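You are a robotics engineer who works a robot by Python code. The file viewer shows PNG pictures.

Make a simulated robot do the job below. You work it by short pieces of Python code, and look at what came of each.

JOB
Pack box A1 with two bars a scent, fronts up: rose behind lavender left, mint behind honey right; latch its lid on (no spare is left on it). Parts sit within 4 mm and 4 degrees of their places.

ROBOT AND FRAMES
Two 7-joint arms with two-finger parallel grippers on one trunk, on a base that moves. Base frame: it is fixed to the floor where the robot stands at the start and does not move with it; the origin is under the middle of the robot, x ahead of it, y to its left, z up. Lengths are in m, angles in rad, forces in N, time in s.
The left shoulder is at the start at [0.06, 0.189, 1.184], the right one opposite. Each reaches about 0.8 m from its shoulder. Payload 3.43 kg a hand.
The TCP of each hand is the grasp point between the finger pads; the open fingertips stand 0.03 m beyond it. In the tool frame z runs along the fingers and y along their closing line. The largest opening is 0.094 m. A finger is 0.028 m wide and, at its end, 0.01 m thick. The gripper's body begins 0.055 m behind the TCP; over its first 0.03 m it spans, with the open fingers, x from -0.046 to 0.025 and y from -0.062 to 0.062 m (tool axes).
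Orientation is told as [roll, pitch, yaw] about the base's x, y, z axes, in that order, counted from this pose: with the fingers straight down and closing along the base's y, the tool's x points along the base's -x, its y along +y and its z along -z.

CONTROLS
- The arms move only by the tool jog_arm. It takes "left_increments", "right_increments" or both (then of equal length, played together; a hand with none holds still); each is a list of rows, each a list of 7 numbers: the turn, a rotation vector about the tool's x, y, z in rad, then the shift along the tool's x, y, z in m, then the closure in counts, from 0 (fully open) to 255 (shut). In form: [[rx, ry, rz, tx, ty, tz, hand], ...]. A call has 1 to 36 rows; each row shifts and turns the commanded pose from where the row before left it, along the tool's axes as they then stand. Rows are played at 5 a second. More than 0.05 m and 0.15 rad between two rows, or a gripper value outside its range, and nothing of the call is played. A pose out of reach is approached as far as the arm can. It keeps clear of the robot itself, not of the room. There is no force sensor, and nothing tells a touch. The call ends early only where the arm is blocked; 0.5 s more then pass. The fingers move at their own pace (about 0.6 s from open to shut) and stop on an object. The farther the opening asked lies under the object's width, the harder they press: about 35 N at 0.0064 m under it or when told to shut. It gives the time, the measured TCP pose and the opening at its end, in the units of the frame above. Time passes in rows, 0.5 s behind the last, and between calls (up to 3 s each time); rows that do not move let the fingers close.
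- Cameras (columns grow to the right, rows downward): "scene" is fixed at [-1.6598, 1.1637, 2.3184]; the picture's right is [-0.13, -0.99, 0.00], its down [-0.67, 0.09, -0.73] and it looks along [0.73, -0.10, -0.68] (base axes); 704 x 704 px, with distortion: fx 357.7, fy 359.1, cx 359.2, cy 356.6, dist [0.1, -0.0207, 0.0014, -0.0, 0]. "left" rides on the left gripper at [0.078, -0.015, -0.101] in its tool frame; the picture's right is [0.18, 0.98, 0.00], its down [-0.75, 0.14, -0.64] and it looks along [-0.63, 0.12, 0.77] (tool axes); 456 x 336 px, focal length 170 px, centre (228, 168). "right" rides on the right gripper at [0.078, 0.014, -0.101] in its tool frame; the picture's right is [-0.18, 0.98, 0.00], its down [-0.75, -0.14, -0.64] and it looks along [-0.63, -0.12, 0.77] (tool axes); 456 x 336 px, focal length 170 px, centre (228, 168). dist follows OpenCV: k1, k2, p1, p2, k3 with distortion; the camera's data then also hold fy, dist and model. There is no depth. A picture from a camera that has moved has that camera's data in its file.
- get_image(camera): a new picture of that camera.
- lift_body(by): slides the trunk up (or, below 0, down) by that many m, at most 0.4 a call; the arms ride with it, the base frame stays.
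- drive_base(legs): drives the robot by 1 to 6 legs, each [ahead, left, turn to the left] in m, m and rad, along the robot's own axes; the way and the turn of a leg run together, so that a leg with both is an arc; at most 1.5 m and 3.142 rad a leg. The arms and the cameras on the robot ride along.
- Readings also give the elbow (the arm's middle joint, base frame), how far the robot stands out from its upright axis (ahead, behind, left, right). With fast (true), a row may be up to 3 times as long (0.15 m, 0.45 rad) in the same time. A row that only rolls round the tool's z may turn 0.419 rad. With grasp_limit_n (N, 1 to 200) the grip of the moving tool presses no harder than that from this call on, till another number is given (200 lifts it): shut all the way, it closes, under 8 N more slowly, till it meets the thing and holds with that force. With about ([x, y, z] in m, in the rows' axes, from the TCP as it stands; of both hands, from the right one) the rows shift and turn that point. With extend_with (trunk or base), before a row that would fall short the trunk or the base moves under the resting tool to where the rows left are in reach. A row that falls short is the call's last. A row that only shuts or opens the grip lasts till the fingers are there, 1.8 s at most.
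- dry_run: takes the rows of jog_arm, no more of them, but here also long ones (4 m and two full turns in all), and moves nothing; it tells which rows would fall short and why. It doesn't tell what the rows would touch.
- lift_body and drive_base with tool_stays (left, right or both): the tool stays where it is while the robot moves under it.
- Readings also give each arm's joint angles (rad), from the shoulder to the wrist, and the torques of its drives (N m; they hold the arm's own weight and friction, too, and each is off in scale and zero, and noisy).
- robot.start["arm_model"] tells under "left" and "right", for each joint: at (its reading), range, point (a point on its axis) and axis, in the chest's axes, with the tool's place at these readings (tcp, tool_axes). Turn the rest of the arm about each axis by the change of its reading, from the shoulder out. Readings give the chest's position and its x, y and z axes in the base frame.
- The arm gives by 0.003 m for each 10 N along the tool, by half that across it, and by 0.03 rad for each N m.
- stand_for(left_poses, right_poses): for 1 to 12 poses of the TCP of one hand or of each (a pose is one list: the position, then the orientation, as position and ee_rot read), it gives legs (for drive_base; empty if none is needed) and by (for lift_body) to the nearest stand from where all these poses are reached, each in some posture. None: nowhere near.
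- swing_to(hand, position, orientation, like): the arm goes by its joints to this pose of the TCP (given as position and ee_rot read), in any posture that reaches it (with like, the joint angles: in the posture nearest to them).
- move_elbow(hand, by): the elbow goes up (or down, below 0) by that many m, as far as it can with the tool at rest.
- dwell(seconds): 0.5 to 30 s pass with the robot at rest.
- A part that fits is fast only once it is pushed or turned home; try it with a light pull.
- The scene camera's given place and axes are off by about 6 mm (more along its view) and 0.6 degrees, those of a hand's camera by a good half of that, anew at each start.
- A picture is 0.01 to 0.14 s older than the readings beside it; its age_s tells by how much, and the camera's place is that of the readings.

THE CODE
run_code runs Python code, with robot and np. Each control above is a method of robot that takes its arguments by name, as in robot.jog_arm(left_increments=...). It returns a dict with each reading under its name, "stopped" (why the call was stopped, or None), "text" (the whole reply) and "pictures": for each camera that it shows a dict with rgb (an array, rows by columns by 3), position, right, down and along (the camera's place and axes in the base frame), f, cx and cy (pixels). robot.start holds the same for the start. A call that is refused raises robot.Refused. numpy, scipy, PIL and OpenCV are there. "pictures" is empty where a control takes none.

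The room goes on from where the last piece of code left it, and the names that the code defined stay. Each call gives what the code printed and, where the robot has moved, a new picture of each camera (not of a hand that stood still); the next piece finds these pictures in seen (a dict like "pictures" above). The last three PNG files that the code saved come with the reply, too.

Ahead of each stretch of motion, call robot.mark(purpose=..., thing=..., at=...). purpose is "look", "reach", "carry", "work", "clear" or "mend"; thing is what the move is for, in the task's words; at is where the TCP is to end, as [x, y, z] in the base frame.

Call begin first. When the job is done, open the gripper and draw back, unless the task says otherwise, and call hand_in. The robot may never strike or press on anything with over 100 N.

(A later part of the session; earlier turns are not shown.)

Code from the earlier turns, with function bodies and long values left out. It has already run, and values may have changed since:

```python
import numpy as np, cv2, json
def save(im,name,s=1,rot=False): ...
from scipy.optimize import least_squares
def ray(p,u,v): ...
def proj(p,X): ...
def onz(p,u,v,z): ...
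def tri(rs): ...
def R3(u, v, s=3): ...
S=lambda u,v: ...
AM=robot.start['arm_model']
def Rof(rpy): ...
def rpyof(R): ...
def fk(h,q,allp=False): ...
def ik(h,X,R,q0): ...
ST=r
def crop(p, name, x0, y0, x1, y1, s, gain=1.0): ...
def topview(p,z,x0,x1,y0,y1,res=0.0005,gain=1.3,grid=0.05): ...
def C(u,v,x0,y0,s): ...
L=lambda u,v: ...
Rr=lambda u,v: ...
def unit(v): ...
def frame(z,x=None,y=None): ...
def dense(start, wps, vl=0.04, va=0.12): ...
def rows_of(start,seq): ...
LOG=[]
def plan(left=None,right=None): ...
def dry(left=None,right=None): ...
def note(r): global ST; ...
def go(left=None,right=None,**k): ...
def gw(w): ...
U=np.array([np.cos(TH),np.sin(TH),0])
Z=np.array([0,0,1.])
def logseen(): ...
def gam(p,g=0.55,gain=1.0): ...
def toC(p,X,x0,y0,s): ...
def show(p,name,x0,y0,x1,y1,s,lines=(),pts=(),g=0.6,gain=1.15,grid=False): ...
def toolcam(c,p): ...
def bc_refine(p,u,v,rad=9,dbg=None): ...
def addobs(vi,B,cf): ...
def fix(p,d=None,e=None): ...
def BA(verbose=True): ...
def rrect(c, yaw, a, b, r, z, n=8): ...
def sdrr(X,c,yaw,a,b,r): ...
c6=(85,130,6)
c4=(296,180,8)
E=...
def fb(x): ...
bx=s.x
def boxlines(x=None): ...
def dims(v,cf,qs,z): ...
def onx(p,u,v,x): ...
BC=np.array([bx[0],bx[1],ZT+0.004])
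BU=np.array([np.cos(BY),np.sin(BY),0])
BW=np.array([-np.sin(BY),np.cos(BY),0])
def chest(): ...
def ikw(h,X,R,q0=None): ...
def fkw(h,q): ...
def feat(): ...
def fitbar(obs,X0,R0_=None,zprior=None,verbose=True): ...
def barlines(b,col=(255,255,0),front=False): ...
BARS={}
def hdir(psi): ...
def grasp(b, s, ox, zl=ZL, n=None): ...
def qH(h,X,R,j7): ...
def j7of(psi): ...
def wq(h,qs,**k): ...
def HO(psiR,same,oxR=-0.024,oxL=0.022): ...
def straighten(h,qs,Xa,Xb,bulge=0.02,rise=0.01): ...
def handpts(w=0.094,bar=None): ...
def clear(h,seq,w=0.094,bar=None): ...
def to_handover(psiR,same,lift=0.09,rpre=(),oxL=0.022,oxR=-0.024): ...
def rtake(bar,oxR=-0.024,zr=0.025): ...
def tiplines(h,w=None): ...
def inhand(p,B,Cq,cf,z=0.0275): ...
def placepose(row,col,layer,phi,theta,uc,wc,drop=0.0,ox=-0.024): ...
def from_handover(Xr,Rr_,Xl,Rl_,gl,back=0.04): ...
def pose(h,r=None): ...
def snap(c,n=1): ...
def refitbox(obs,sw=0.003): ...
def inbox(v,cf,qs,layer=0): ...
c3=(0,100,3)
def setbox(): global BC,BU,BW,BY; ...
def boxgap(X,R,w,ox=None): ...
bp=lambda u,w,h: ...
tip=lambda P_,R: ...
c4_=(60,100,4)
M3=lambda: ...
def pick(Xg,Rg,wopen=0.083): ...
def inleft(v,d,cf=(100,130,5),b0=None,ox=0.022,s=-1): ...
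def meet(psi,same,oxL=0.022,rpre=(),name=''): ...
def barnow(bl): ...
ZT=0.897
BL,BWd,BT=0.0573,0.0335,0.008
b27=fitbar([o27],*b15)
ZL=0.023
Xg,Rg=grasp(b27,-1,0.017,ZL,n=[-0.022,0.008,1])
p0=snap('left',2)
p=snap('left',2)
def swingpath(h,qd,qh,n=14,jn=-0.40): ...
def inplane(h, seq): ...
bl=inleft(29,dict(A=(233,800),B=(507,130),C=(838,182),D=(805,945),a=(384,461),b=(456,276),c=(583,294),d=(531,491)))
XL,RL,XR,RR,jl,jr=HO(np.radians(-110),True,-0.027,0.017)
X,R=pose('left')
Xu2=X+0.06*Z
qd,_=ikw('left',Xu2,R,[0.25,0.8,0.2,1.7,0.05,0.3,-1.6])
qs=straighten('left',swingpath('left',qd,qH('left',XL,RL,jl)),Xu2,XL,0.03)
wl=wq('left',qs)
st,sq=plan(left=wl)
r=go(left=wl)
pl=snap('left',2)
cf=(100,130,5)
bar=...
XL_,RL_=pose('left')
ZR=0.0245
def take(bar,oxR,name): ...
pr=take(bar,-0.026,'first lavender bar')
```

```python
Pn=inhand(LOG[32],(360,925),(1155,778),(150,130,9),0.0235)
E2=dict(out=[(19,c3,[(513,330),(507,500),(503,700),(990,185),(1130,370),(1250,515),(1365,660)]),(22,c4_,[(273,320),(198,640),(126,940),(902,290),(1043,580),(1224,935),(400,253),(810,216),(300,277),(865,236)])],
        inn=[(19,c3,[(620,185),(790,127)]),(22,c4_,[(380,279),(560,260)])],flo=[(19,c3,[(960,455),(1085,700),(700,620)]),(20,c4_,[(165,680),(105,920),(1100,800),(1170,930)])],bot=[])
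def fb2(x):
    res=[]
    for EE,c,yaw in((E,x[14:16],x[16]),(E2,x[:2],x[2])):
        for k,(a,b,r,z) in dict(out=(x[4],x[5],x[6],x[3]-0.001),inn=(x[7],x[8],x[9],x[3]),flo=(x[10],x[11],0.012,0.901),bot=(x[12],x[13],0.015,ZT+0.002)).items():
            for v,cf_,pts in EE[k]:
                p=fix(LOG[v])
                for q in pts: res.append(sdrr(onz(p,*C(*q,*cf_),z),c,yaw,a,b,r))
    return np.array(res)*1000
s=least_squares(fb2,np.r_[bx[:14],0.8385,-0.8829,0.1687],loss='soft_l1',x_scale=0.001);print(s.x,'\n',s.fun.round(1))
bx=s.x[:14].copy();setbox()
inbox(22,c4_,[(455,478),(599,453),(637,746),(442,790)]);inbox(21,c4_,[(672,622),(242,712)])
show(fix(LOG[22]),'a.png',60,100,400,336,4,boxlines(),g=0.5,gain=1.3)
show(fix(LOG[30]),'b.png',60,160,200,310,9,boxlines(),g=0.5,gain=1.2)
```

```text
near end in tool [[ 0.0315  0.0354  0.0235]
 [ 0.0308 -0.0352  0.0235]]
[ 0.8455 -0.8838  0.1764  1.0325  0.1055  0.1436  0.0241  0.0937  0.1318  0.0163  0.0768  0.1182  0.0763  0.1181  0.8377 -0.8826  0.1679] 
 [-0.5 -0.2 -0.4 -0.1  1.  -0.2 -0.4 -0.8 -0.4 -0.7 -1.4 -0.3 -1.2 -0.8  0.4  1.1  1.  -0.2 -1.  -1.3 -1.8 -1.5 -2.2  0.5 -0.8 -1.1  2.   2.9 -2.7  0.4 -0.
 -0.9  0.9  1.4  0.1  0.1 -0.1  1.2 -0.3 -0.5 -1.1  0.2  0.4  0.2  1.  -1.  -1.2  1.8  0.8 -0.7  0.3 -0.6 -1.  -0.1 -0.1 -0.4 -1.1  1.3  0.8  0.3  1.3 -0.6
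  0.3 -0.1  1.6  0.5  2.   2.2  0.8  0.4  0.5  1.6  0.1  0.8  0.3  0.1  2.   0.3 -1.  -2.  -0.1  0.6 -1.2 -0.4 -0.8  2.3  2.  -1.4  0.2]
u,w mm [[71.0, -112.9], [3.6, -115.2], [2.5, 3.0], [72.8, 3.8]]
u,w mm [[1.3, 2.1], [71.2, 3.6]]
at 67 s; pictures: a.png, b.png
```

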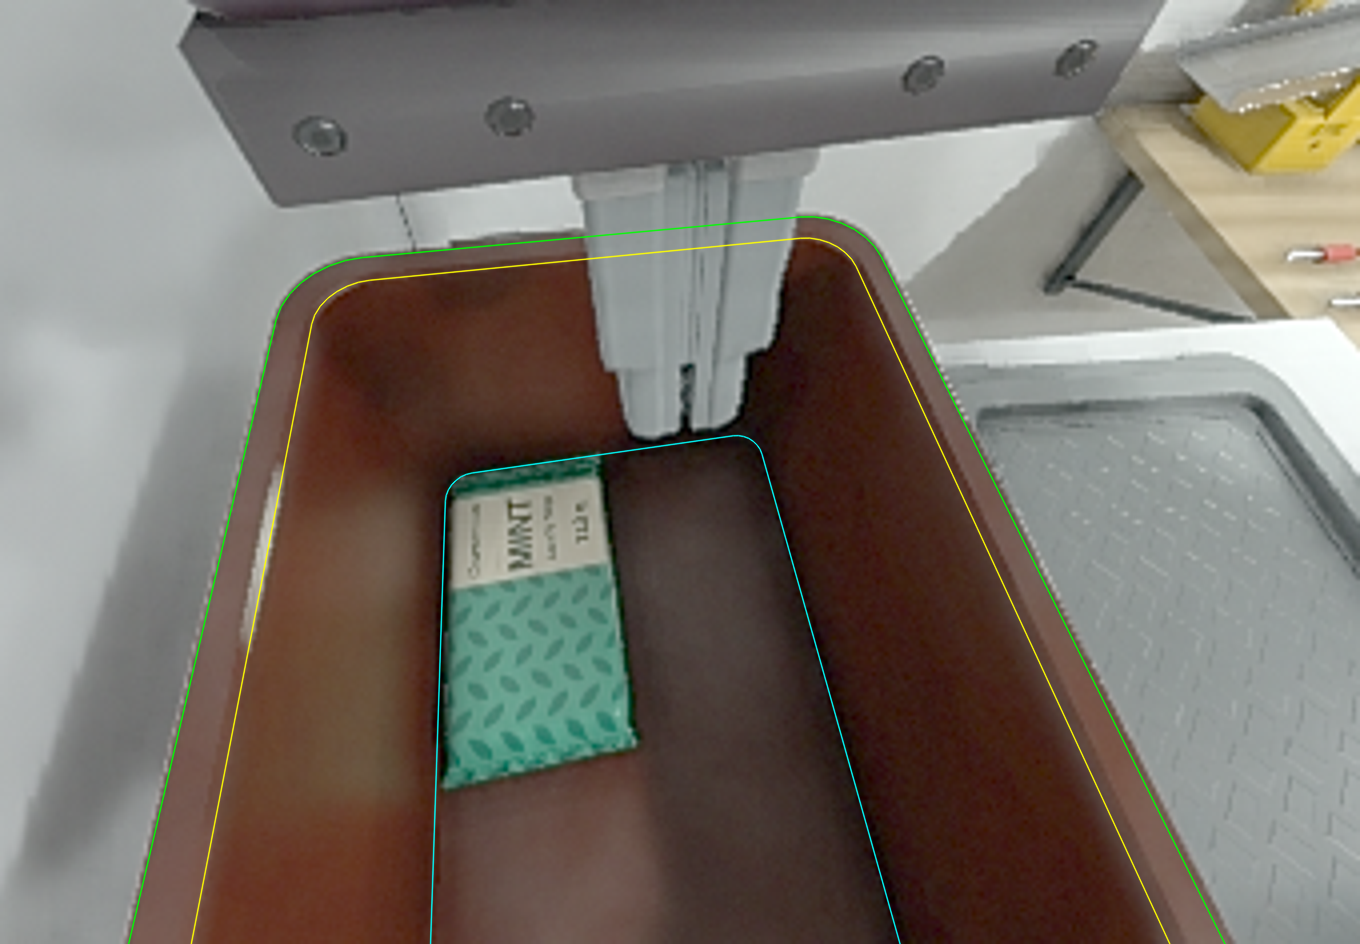

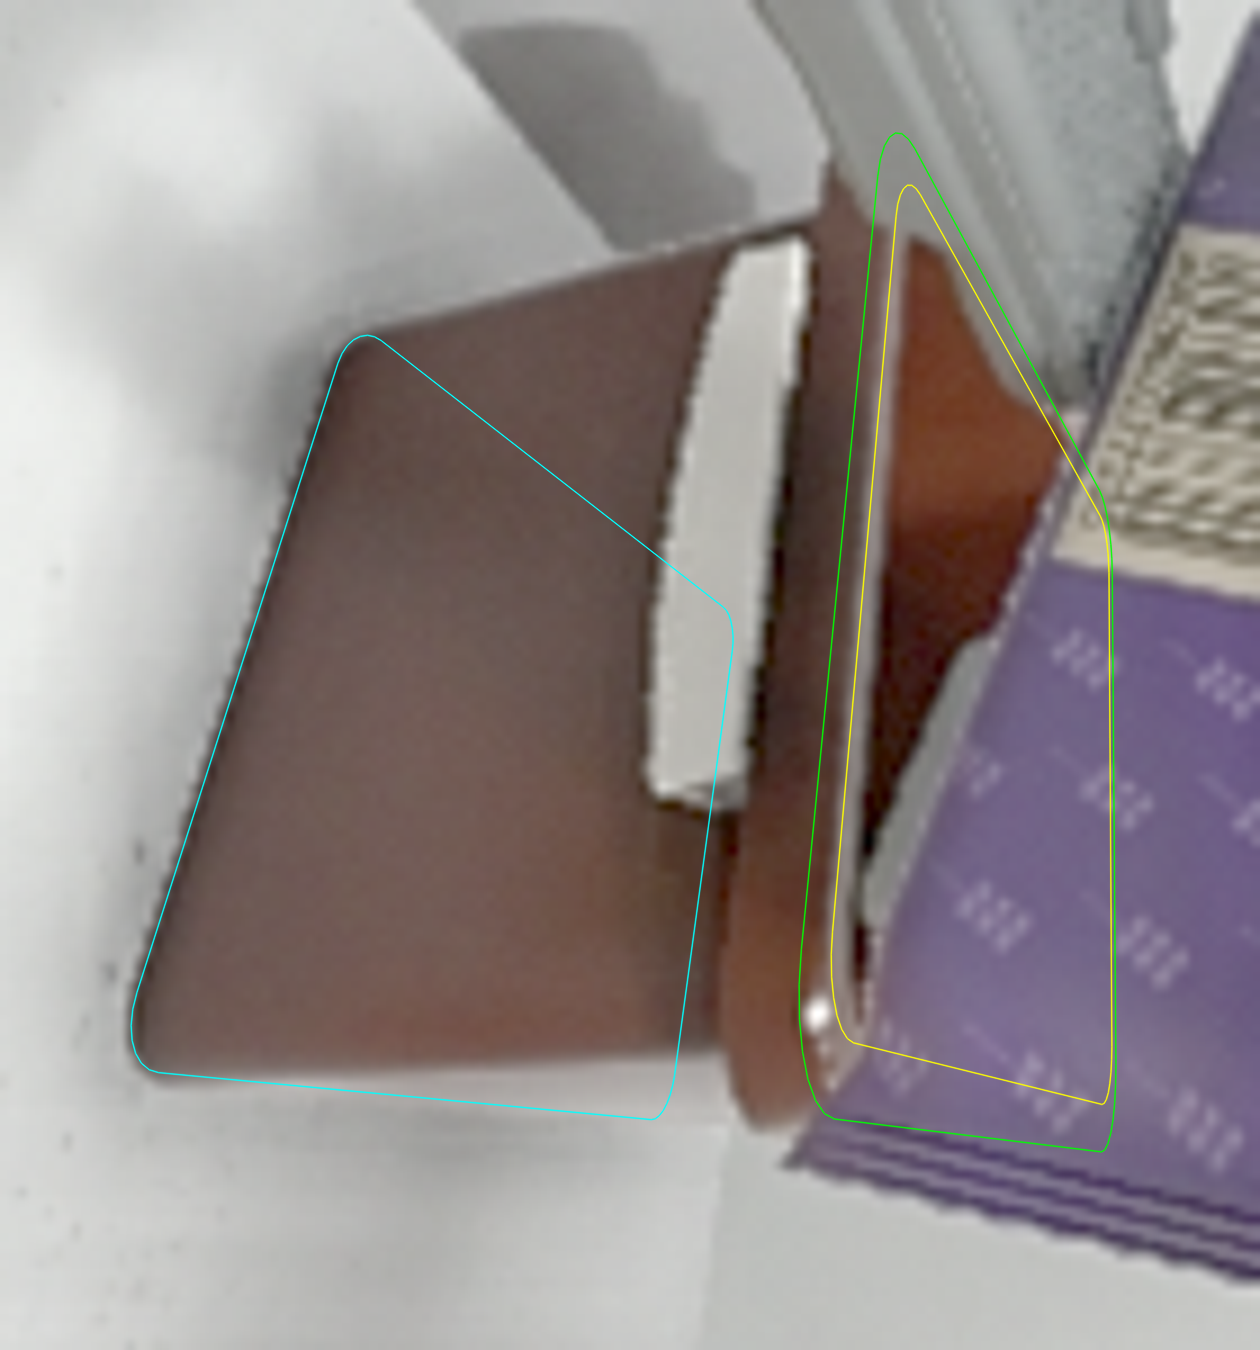

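```python
c30=(60,160,9)
E2['out'].append((30,c30,[(893,250),(862,600),(835,900)]));E2['inn'].append((30,c30,[(908,250),(882,600),(856,900)]));E2['bot'].append((30,c30,[(330,375),(240,660),(135,1000)]))
E['inn']=[(6,c6,[(260,1092),(800,925),(1410,745),(165,990),(262,330),(185,1065)]),(4,c4,[(325,280),(420,620),(510,930)])]
s=least_squares(fb2,np.r_[bx[:14],0.8385,-0.8829,0.1687],loss='soft_l1',x_scale=0.001);print(s.x,'\n',s.fun.round(1))
bx=s.x[:14].copy();setbox()
inbox(22,c4_,[(455,478),(599,453),(637,746),(442,790)]);inbox(21,c4_,[(672,622),(242,712)])
X,R=LOG[24]['X'],LOG[24]['R']
def boxl(x0,x1,y,z): return (np.array([(x0,-y,z),(x1,-y,z),(x1,y,z),(x0,y,z),(x0,-y,z)])@R.T+X)
ls=[(boxl(-0.046,0.025,0.062,-0.055),(255,255,0)),(boxl(-0.046,0.025,0.062,-0.085),(0,255,0)),(boxl(-0.046,0.025,0.062,-0.115),(0,255,255)),(boxl(0.065,0.105,0.04,-0.108),(255,0,0))]
show(fix(LOG[25]),'a.png',130,160,240,305,9,ls,g=0.5,gain=1.3)
X,R=LOG[25]['X'],LOG[25]['R']
ls=[(boxl(-0.046,0.025,0.062,-0.055),(255,255,0)),(boxl(-0.046,0.025,0.062,-0.085),(0,255,0)),(boxl(-0.046,0.025,0.062,-0.115),(0,255,255))]
show(fix(LOG[24]),'b.png',190,230,380,336,7,ls,g=0.5,gain=1.3)
```

```text
[ 0.8456 -0.8834  0.1785  1.0364  0.1037  0.1403  0.0222  0.092   0.1309  0.0189  0.0776  0.1182  0.0748  0.1165  0.836  -0.8818  0.1699] 
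 [-0.2  0.2  0.2  0.7  1.3 -0.3  1.1  0.8 -0.5 -0.9 -1.9 -0.4 -0.3 -0.6  1.5  2.   1.   0.3 -0.6 -0.8 -2.  -1.9 -2.9  0.8 -0.3 -0.3  0.1  0.6 -0.1  1.1  3.1
  3.7  1.1  1.6 -2.2 -2.1  2.9  1.7  0.1  0.9 -0.8 -0.8 -0.1  0.1  0.1 -0.4  1.1  0.9  0.8  2.  -1.3 -0.4 -0.6  1.8  0.5  1.9  2.1  0.3  0.1  0.4  1.4 -0.3
  0.2  0.5 -0.1  1.3 -0.3 -1.3 -1.1 -0.8 -3.3 -4.5 -2.1 -1.5  0.8 -0.6  0.4 -1.9 -1.2 -1.6  1.3  1.1 -2.1 -0.6 -0.2 -0.8 -0.5]
u,w mm [[70.6, -113.4], [3.2, -115.5], [2.3, 2.6], [72.7, 3.3]]
u,w mm [[1.2, 1.7], [71.0, 3.1]]
at 67 s; pictures: a.png, b.png
```

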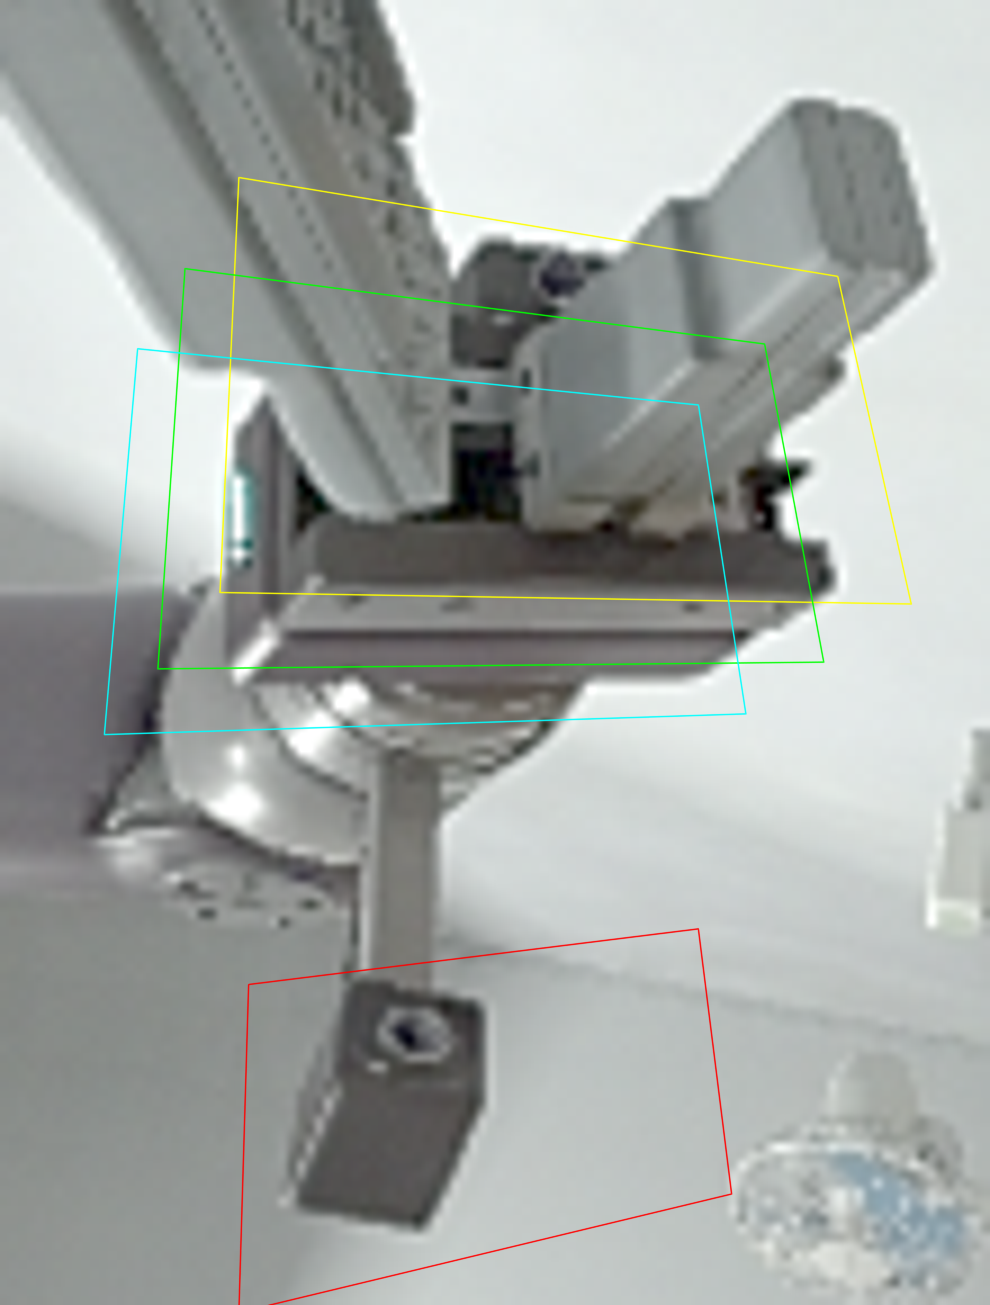

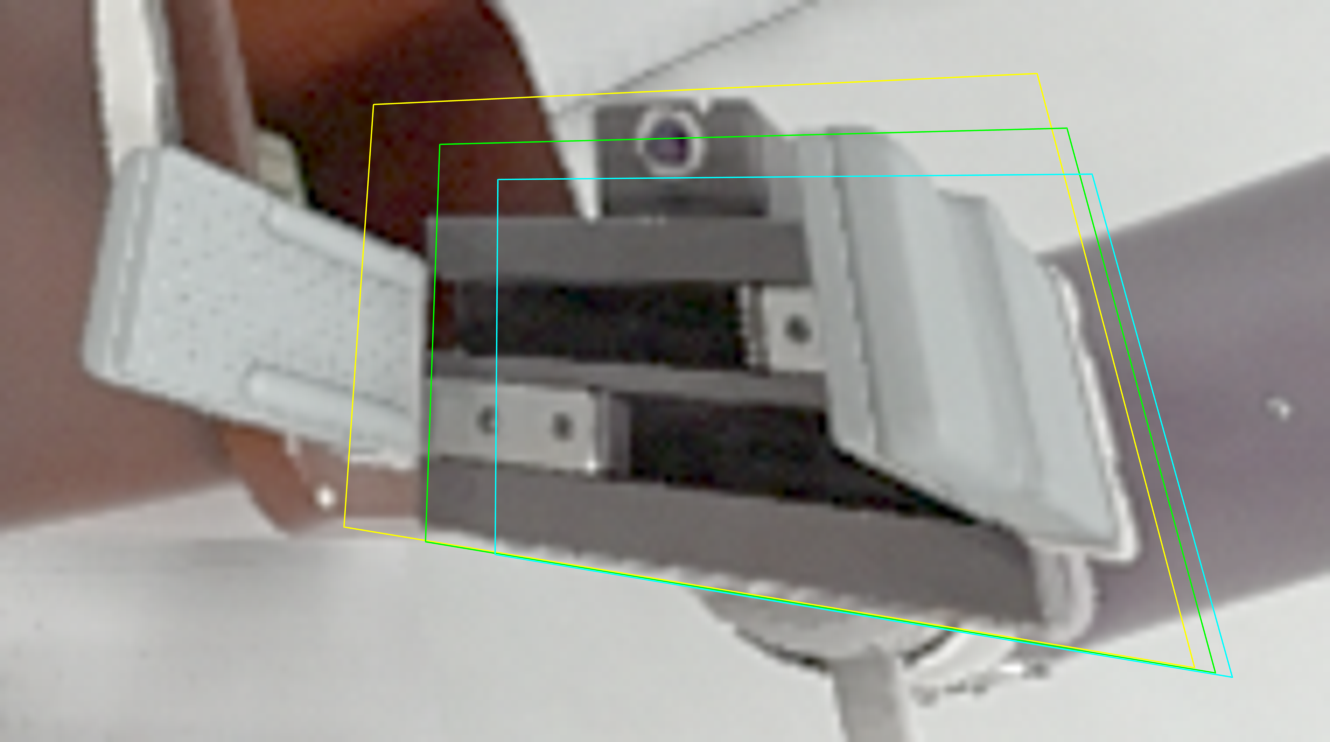

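```python
def handpts(w=0.094,bar=None):
    P_=[(sx*0.014,sy*(w/2+t),z) for sx in(1,-1) for sy in(1,-1) for t,z in((0,0.03),(0.01,0.03),(0.0145,0.003),(0.0155,-0.05))]
    P_+=[(x,y,z) for x in(-0.026,0.026) for y in(-0.052,0.052) for z in(-0.055,-0.08,-0.105)]
    P_+=[(-0.046,y,z) for y in(-0.018,0.018) for z in(-0.06,-0.1)]
    P_+=[(0.04*np.cos(a),0.04*np.sin(a),z) for a in np.arange(8)*np.pi/4 for z in(-0.11,-0.14,-0.17)]
    P_+=[(x,y,z) for x,z in((0.068,-0.108),(0.088,-0.092),(0.115,-0.125),(0.095,-0.142)) for y in(-0.032,0.032)]
    if bar is not None: P_+=[(bar+sx*BL,sy*0.0345,0.025+sz*BT) for sx in(1,-1) for sy in(1,-1) for sz in(1,-1)]
    return np.array(P_)
TB=0.0168
def placepose(row,col,layer,phi,uc,wc,ox,zr,neigh=False,gap=0.002,wopen=0.0745):
    x=-col*BW;z=-Z*np.cos(phi)+row*BU*np.sin(phi);R=frame(z,x=x)
    low_bar=0.0345*np.sin(phi)+BT*np.cos(phi);low_f=(wopen/2+0.01)*np.sin(phi)+(0.03-zr)*np.cos(phi)
    zc=max(layer*TB+low_bar+gap,(layer+(1 if neigh else 0))*TB+low_f+gap) if neigh is not None else layer*TB+low_bar+gap
    c=BC+row*uc*BU+col*wc*BW+zc*Z
    print('bar centre height',round(zc,4),'free fall',round(zc-low_bar-layer*TB,4))
    return c-R@[ox,0,zr],R,c
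def to_box(row,col,Xp,Rp,ox,Xh,Rg,name,hov=0.06):
    Rt=frame(-Z*np.cos(0.15)+row*BU*np.sin(0.15),x=-col*BW)
    Xtop=Xp+[0,0,1.125-Xp[2]];Xtop+=(row*0.02-(Xtop-BC)@BU)*BU;Xhov=Xp+hov*Z-row*0.004*BU
    wl,wr=from_handover(Xtop,Rt,None if Xh is None else Xh+0.03*Z,Rg,gw(0.086))
    if Xh is not None: wl.append(dict(X=Xh))
    wr.append(dict(X=Xhov,R=Rp,v=0.03))
    st,sq=plan(left=wl,right=wr)
    print('gaps',[boxgap(X,R,0.069,ox) for X,R,g in sq['right'][-7:]]);print('place',boxgap(Xp,Rp,0.0745,ox),ikw('right',Xp,Rp,[0.3,1,0.3,1.3,0,0.6,-1.5*col]),ikw('right',Xhov,Rp,[0.3,1,0.3,1.3,0,0.6,-1.5*col]))
    cl=clear('left',sq['left']);cr=clear('right',sq['right'],0.069,ox);print('left min',cl.min(0),'right',cr[:,1].round(3))
    r=dry(left=wl,right=wr);assert 'every row' in r['text']
    robot.mark(purpose="carry",thing=name,at=[float(a) for a in Xp])
    r=go(left=wl,right=wr)
    return Xtop,Rt
ZR=0.023;ox=-0.0258
Xp,Rp,cp=placepose(-1,1,0,np.radians(25),0.030,0.0595,ox,ZR)
Xg,Rg=grasp(BARS['H2'],1,0.017,ZL);Xh=Xg-0.065*Rg[:,2]
Xtop,Rt=to_box(-1,1,Xp,Rp,ox,Xh,Rg,"first lavender bar, to the front left of box A1")
pl=snap('left',2);pr=snap('right',5)
show(fix(pl),'a.png',130,160,330,336,7,barlines(BARS['H2']),g=0.8)
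show(fix(pr),'b.png',0,100,456,336,3,boxlines()+tiplines('right'),g=0.5,gain=1.3)
```

```text
bar centre height 0.0283 free fall 0.0065
end postures [ 0.2   0.62  0.32  1.8   0.1   0.6  -1.91] [ 0.22  0.68  0.15  1.59 -0.05  0.86 -1.82]
gaps [[None, None], [None, None], [None, None], [[74.8, 83.9, 132.1], [84.9, 15.0, 133.9]], [[21.5, 80.1, 100.4], [30.0, 11.3, 102.9]], [[18.9, 76.9, 72.8], [27.1, 8.2, 75.9]], [[18.1, 75.8, 63.2], [26.1, 7.0, 66.5]]]
place [[4.7, 47.6, 2.0], [15.1, -0.0, 6.5]] (array([ 0.1889,  1.4279, -0.2115,  1.3641, -0.1305,  0.9599, -1.7351]), np.float64(0.006062919240682259)) (array([ 0.1876,  1.2527, -0.2135,  1.507 , -0.1287,  0.9599, -1.7385]), np.float64(0.013647140555773051))
left min [0.9911 9.     0.4051] right [1.101 1.099 1.084 1.091 1.101 1.104 1.112 1.121 1.13  1.115 1.103 1.097 1.101 1.106 1.093 1.091 1.09  1.09  1.091 1.09  1.089 1.081 1.079 1.081 1.084 1.088
 1.092 1.086 1.065 1.033 1.001 0.974 0.964]
rows [33, 33]
right hand would fall short: row 31, 32, 33 (row 31: joint 6 at its end (1 is at the shoulder); short by 0.013 m and 0.035 rad; no clear posture reaches the last pose from here; it does with the base 0.1 m ahead and 0.0 to the left; it does with the tool turned by [0.052, -0.262, 0.0] rad about the base axes; with extend_with the robot looks for a place from which the rows are in reach)
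Traceback (most recent call last):
  File "code49", line 34, in <module>
    Xtop,Rt=to_box(-1,1,Xp,Rp,ox,Xh,Rg,"first lavender bar, to the front left of box A1")
            ~~~~~~^^^^^^^^^^^^^^^^^^^^^^^^^^^^^^^^^^^^^^^^^^^^^^^^^^^^^^^^^^^^^^^^^^^^^^^
  File "code49", line 27, in to_box
    r=dry(left=wl,right=wr);assert 'every row' in r['text']
                                   ^^^^^^^^^^^^^^^^^^^^^^^^
AssertionError
at 67 s; pictures: scene
```

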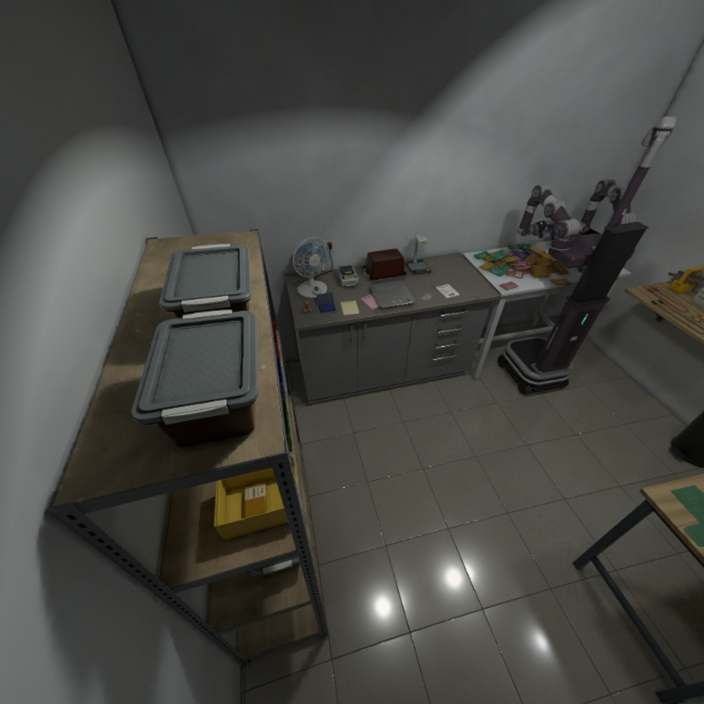

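```python
c_,A_=chest()
def j6need(X,R,dx,zc,col):
    c=c_+dx*U;c[2]=zc
    m=AM['right'];old=m['range'][5][1];m['range'][5][1]=1.6
    q,e=ik('right',A_.T@(X-c),A_.T@R,np.array([0.3,1.2,0.1,1.3,0,0.8,-1.5*col]));m['range'][5][1]=old
    return round(q[5],2) if e<1e-3 else None
import io,contextlib
for dx in(0,0.04,0.07):
  for zc in(1.303,1.35,1.40):
    o=[]
    for col in(1,-1):
      for ph in(16,20,24):
        with contextlib.redirect_stdout(io.StringIO()): X,R,_=placepose(-1,col,1,np.radians(ph),0.031,0.0595,ox,ZR,True)
        o.append(j6need(X,R,dx,zc,col))
    print(dx,zc,o)
print(ST['trunk travel left (down, up)'])
save(seen['scene']['rgb'][230:400,480:660],'a.png',7)
```

```text
0 1.303 [np.float64(0.78), np.float64(0.9), np.float64(1.02), np.float64(0.86), np.float64(0.98), np.float64(1.1)]
0 1.35 [np.float64(0.74), np.float64(0.86), np.float64(0.99), np.float64(0.82), np.float64(0.95), np.float64(1.08)]
0 1.4 [np.float64(0.72), np.float64(0.85), np.float64(0.99), np.float64(0.81), np.float64(0.94), np.float64(1.09)]
0.04 1.303 [np.float64(0.65), np.float64(0.76), np.float64(0.88), np.float64(0.72), np.float64(0.83), np.float64(0.95)]
0.04 1.35 [np.float64(0.6), np.float64(0.72), np.float64(0.84), np.float64(0.68), np.float64(0.79), np.float64(0.91)]
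0.04 1.4 [np.float64(0.57), np.float64(0.69), np.float64(0.82), np.float64(0.65), np.float64(0.78), np.float64(0.9)]
0.07 1.303 [np.float64(0.56), np.float64(0.67), np.float64(0.78), np.float64(0.63), np.float64(0.74), np.float64(0.85)]
0.07 1.35 [np.float64(0.5), np.float64(0.62), np.float64(0.73), np.float64(0.58), np.float64(0.69), np.float64(0.8)]
0.07 1.4 [np.float64(0.47), np.float64(0.59), np.float64(0.71), np.float64(0.55), np.float64(0.67), np.float64(0.78)]
[-0.883, 0.107]
at 67 s; pictures: a.png
```

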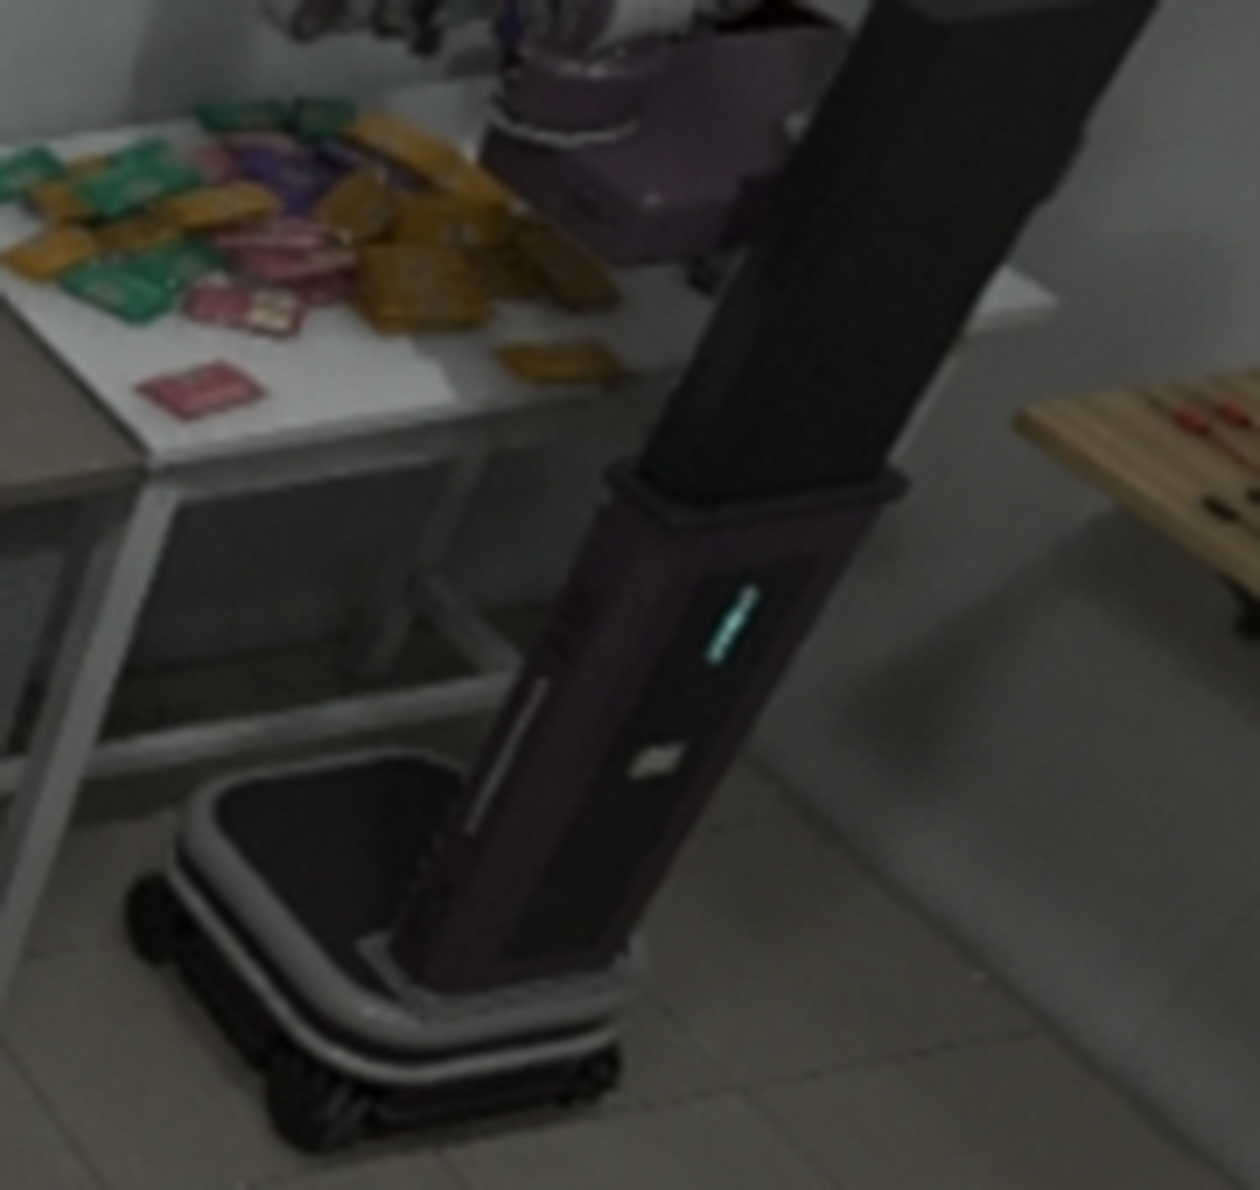

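```python
robot.mark(purpose="carry",thing="first lavender bar, to the front left of box A1",at=[float(a) for a in Xp])
r=robot.drive_base(legs=[[0.05,0.0,0.0]]);note(r);print(r['text'])
c_,A_=chest();HC=c_+0.365*U;HC[2]=1.155
pr=snap('right',1);pl=snap('left',1)
Xp,Rp,cp=placepose(-1,1,0,np.radians(24),0.0305,0.0595,ox,ZR)
Xtop,Rt=to_box(-1,1,Xp,Rp,ox,Xh,Rg,"first lavender bar, to the front left of box A1")
pl=snap('left',2);pr=snap('right',5)
show(fix(pl),'a.png',130,160,330,336,7,barlines(BARS['H2']),g=0.8)
show(fix(pr),'b.png',0,100,456,336,3,boxlines()+tiplines('right'),g=0.5,gain=1.3)
```

```text
time: 68.9
left_position: [0.7704, -0.5519, 1.1542]
left_ee_rot: [-1.565, -0.348, 0.109]
left_gripper_width: 0.0683
left_joint angles: [0.108, 1.14, -0.147, 2.129, -1.677, -1.567, 1.237]
left_joint torques: [0.1, -15.67, -6.42, -0.46, 0.1, -1.41, 0.05]
left_elbow: [0.7031, -0.3571, 1.4289]
right_position: [0.7353, -0.6018, 1.1396]
right_ee_rot: [1.569, -0.35, 0.111]
right_gripper_width: 0.0684
right_joint angles: [0.145, 0.759, 0.634, 1.777, -1.721, -1.567, 1.192]
right_joint torques: [0.33, -9.22, -6.61, -0.2, -0.13, -0.57, 0.02]
right_elbow: [0.7254, -0.8083, 1.4139]
trunk travel left (down, up): [-0.875, 0.115]
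robot x, y, heading: [0.3751, -0.6165, 0.113]
stands out: [0.45, 0.248, 0.269, 0.278]
chest position: [0.3805, -0.6134, 1.3021]
chest axes: [[0.9942, 0.1079, -0.0035], [-0.1079, 0.9942, 0.0], [0.0035, 0.0003, 1.0]]
snap right 33
snap left 34
bar centre height 0.0276 free fall 0.0063
end postures [ 0.23  0.49  0.41  1.97  0.11  0.48 -1.96] [ 0.25  0.53  0.21  1.8  -0.07  0.74 -1.84]
gaps [[None, None], [None, None], [None, None], [[74.9, 83.8, 131.2], [85.0, 14.9, 132.9]], [[20.8, 80.1, 99.6], [29.4, 11.2, 102.0]], [[18.1, 76.9, 72.8], [26.4, 8.1, 75.7]], [[17.2, 75.7, 63.1], [25.4, 7.0, 66.3]]]
place [[3.8, 47.6, 2.0], [14.3, -0.1, 6.3]] (array([ 0.2104,  1.0793,  0.3158,  1.3279, -0.1521,  0.826 , -1.7256]), np.float64(2.4752927205490553e-06)) (array([ 0.2082,  0.9272,  0.2966,  1.4202, -0.1411,  0.9043, -1.7394]), np.float64(2.1617185959693617e-06))
left min [0.9911 9.     0.4268] right [1.1   1.082 1.085 1.093 1.102 1.105 1.113 1.11  1.117 1.116 1.104 1.097 1.101 1.106 1.094 1.092 1.091 1.091 1.092 1.091 1.091 1.083 1.079 1.081 1.085 1.088
 1.092 1.085 1.063 1.032 1.001 0.974 0.964]
rows [33, 33]
every row is in reach
left rows 33 t 77.2 pos [ 0.6923 -0.3329  1.0314] err mm [-0.5 -0.4 -0.5] rot err [ 0.003  0.001 -0.001] w 0.0863 q [0.236, 0.714, 0.286, 2.0, 0.152, 0.34, -2.005]
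right rows 33 t 77.2 pos [ 0.8216 -0.8532  1.0093] err mm [-1.1  0.1 -0.3] rot err [ 0.004 -0.     0.003] w 0.0684 q [0.208, 0.963, 0.316, 1.381, -0.141, 0.887, -1.74]
chest [0.3788, -0.615, 1.3194] log 34
snap left 35
snap right 36
at 77 s; pictures: scene, right, left, a.png, b.png
```

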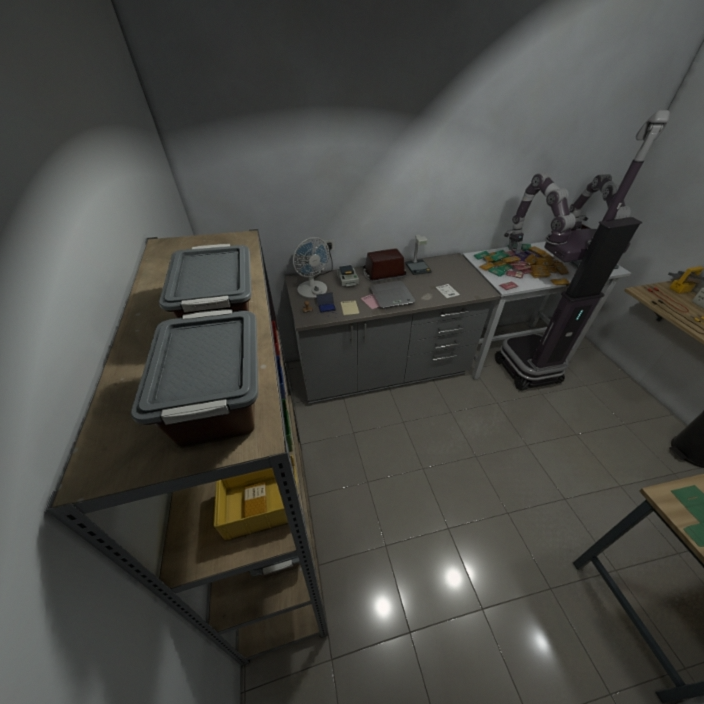

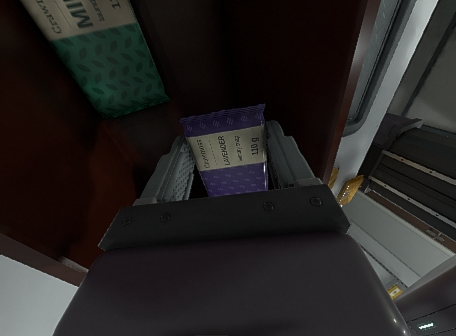

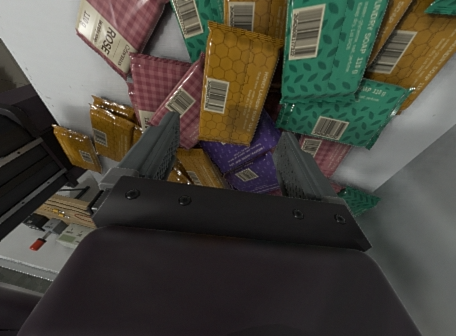

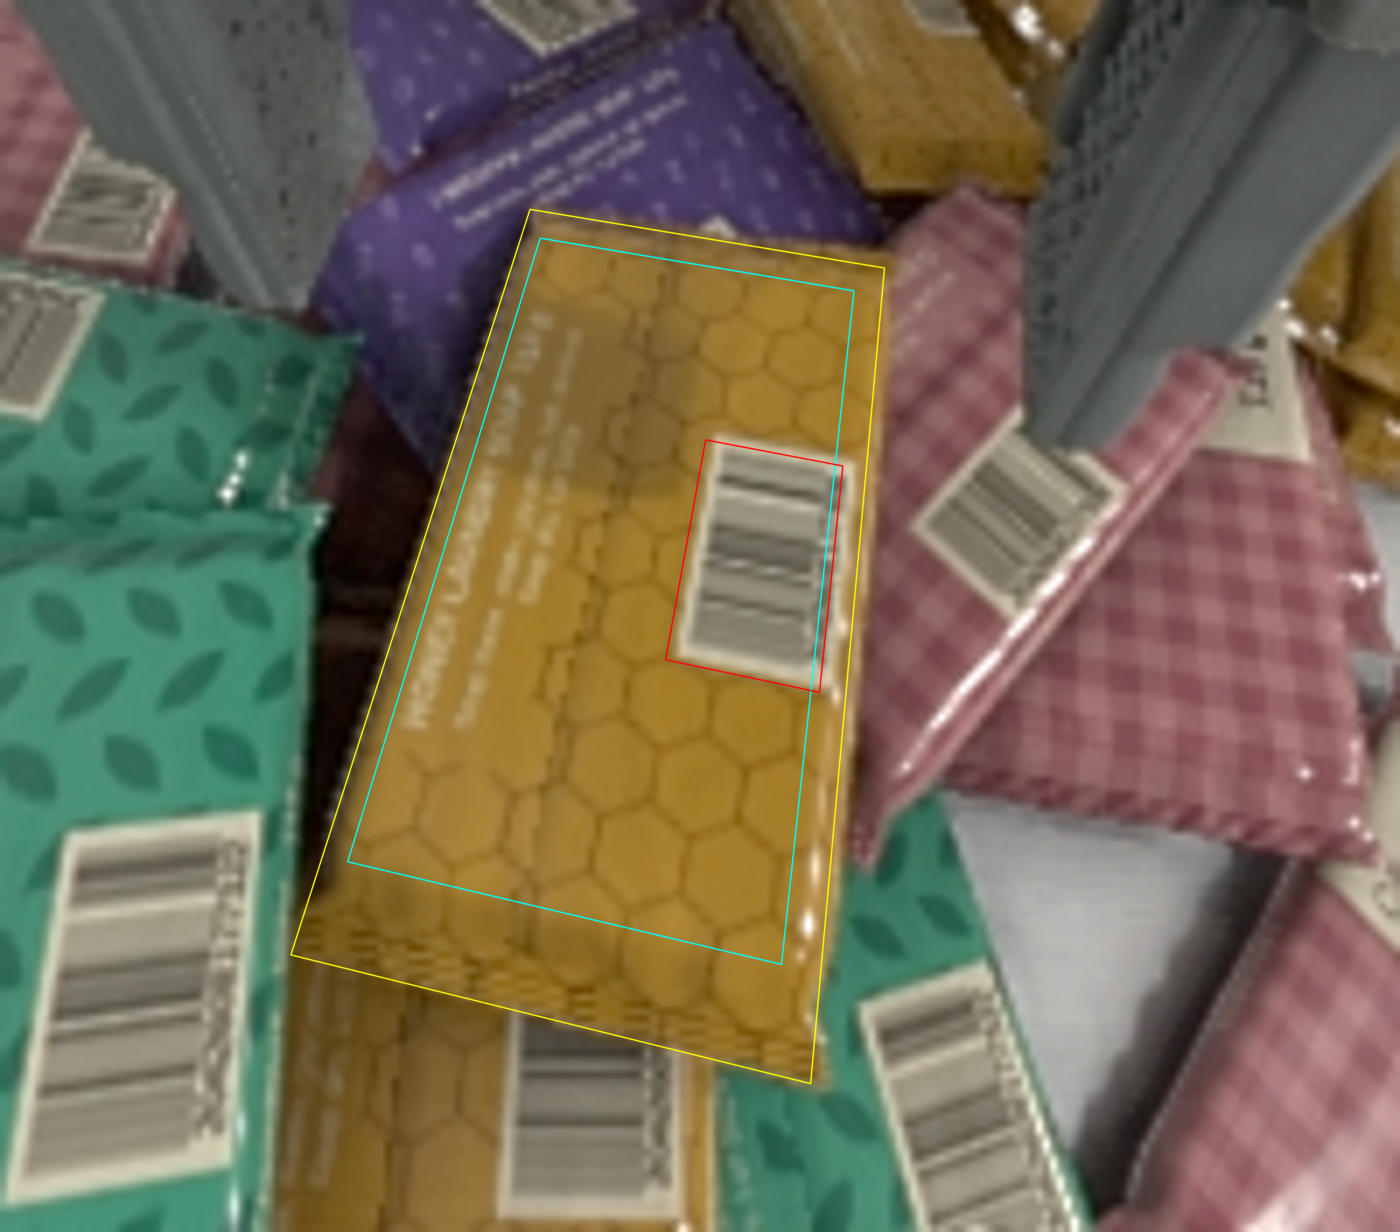

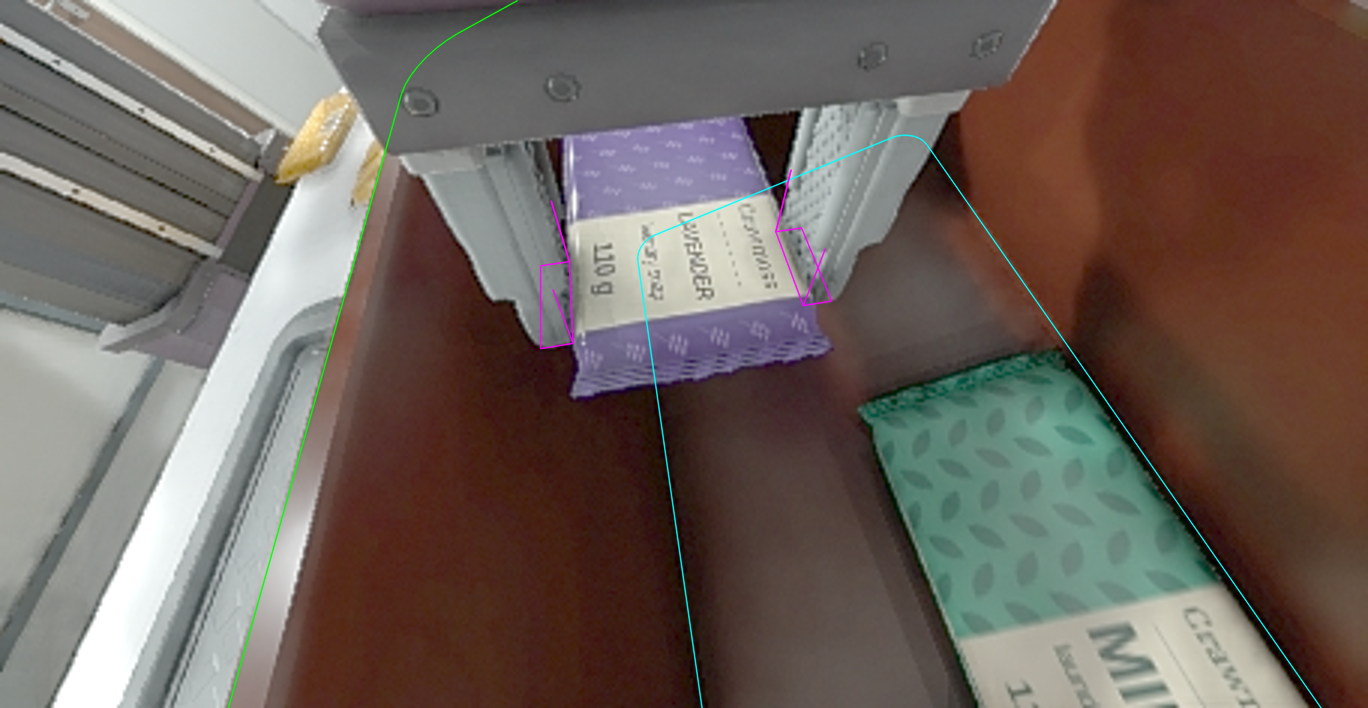

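```python
inbox(36,c3,[(858,409),(1064,348)]);inhand(LOG[36],(571,398),(832,350),c3,ZR)
def setdown(Xp,Rp,Xtop,Rt,name,wopen=0.0745):
    robot.mark(purpose="carry",thing=name,at=[float(a) for a in Xp])
    r=go(right=[dict(X=Xp,R=Rp,v=0.018,stop=1)])
    p0=snap('right',2);print('at',((pose('right')[0]-Xp)@M3()*1000).round(1))
    robot.mark(purpose="clear",thing=name,at=[float(a) for a in Xtop])
    r=go(right=[dict(g=gw(wopen),hold=2)])
    p1=snap('right',4)
    X,R=pose('right')
    w=[dict(X=X-0.02*R[:,2]+0.01*Z,v=0.025),dict(X=Xtop,R=Rt,v=0.04)]
    r=dry(right=w);assert 'every row' in r['text']
    r=go(right=w)
    p2=snap('right',5)
    show(fix(p0),'a.png',60,100,400,336,4,boxlines(),g=0.5,gain=1.3)
    show(fix(p1),'b.png',60,100,400,336,4,boxlines(),g=0.5,gain=1.3)
    show(fix(p2),'c.png',100,130,356,336,6,boxlines(),g=0.5,gain=1.3)
Xp,Rp,cp=placepose(-1,1,0,np.radians(24),0.0305,0.059,ox,ZR)
setdown(Xp,Rp,Xtop,Rt,"first lavender bar, at the front left of box A1")
```

```text
u,w mm [[3.2, 2.0], [73.8, 1.5]]
near end in tool [[ 0.0317  0.035   0.023 ]
 [ 0.0312 -0.0342  0.023 ]]
bar centre height 0.0276 free fall 0.0063
right rows 5 t 78.6 pos [ 0.8192 -0.8566  0.9505] err mm [ 0.3 -2.1  0.9] rot err [ 0.004 -0.     0.003] w 0.0684 q [0.213, 1.122, 0.333, 1.276, -0.154, 0.819, -1.73]
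chest [0.379, -0.615, 1.3194] log 36
snap right 37
at [-0.2 -1.7  0.3]
right rows 2 t 79.4 pos [ 0.8187 -0.8561  0.9509] err mm [-0.3  0.   1. ] rot err [-0.007  0.003 -0.007] w 0.0742 q [0.209, 1.122, 0.333, 1.276, -0.155, 0.822, -1.717]
chest [0.3788, -0.615, 1.3193] log 37
snap right 38
rows [7]
every row is in reach
right rows 7 t 81.3 pos [ 0.8191 -0.8526  1.1261] err mm [-0.8  1.2  1.1] rot err [-0.001 -0.006  0.007] w 0.0742 q [0.241, 0.494, 0.358, 1.716, -0.072, 0.71, -1.833]
chest [0.3784, -0.615, 1.3194] log 38
snap right 39
at 81 s; pictures: scene, right, a.png, b.png, c.png
```

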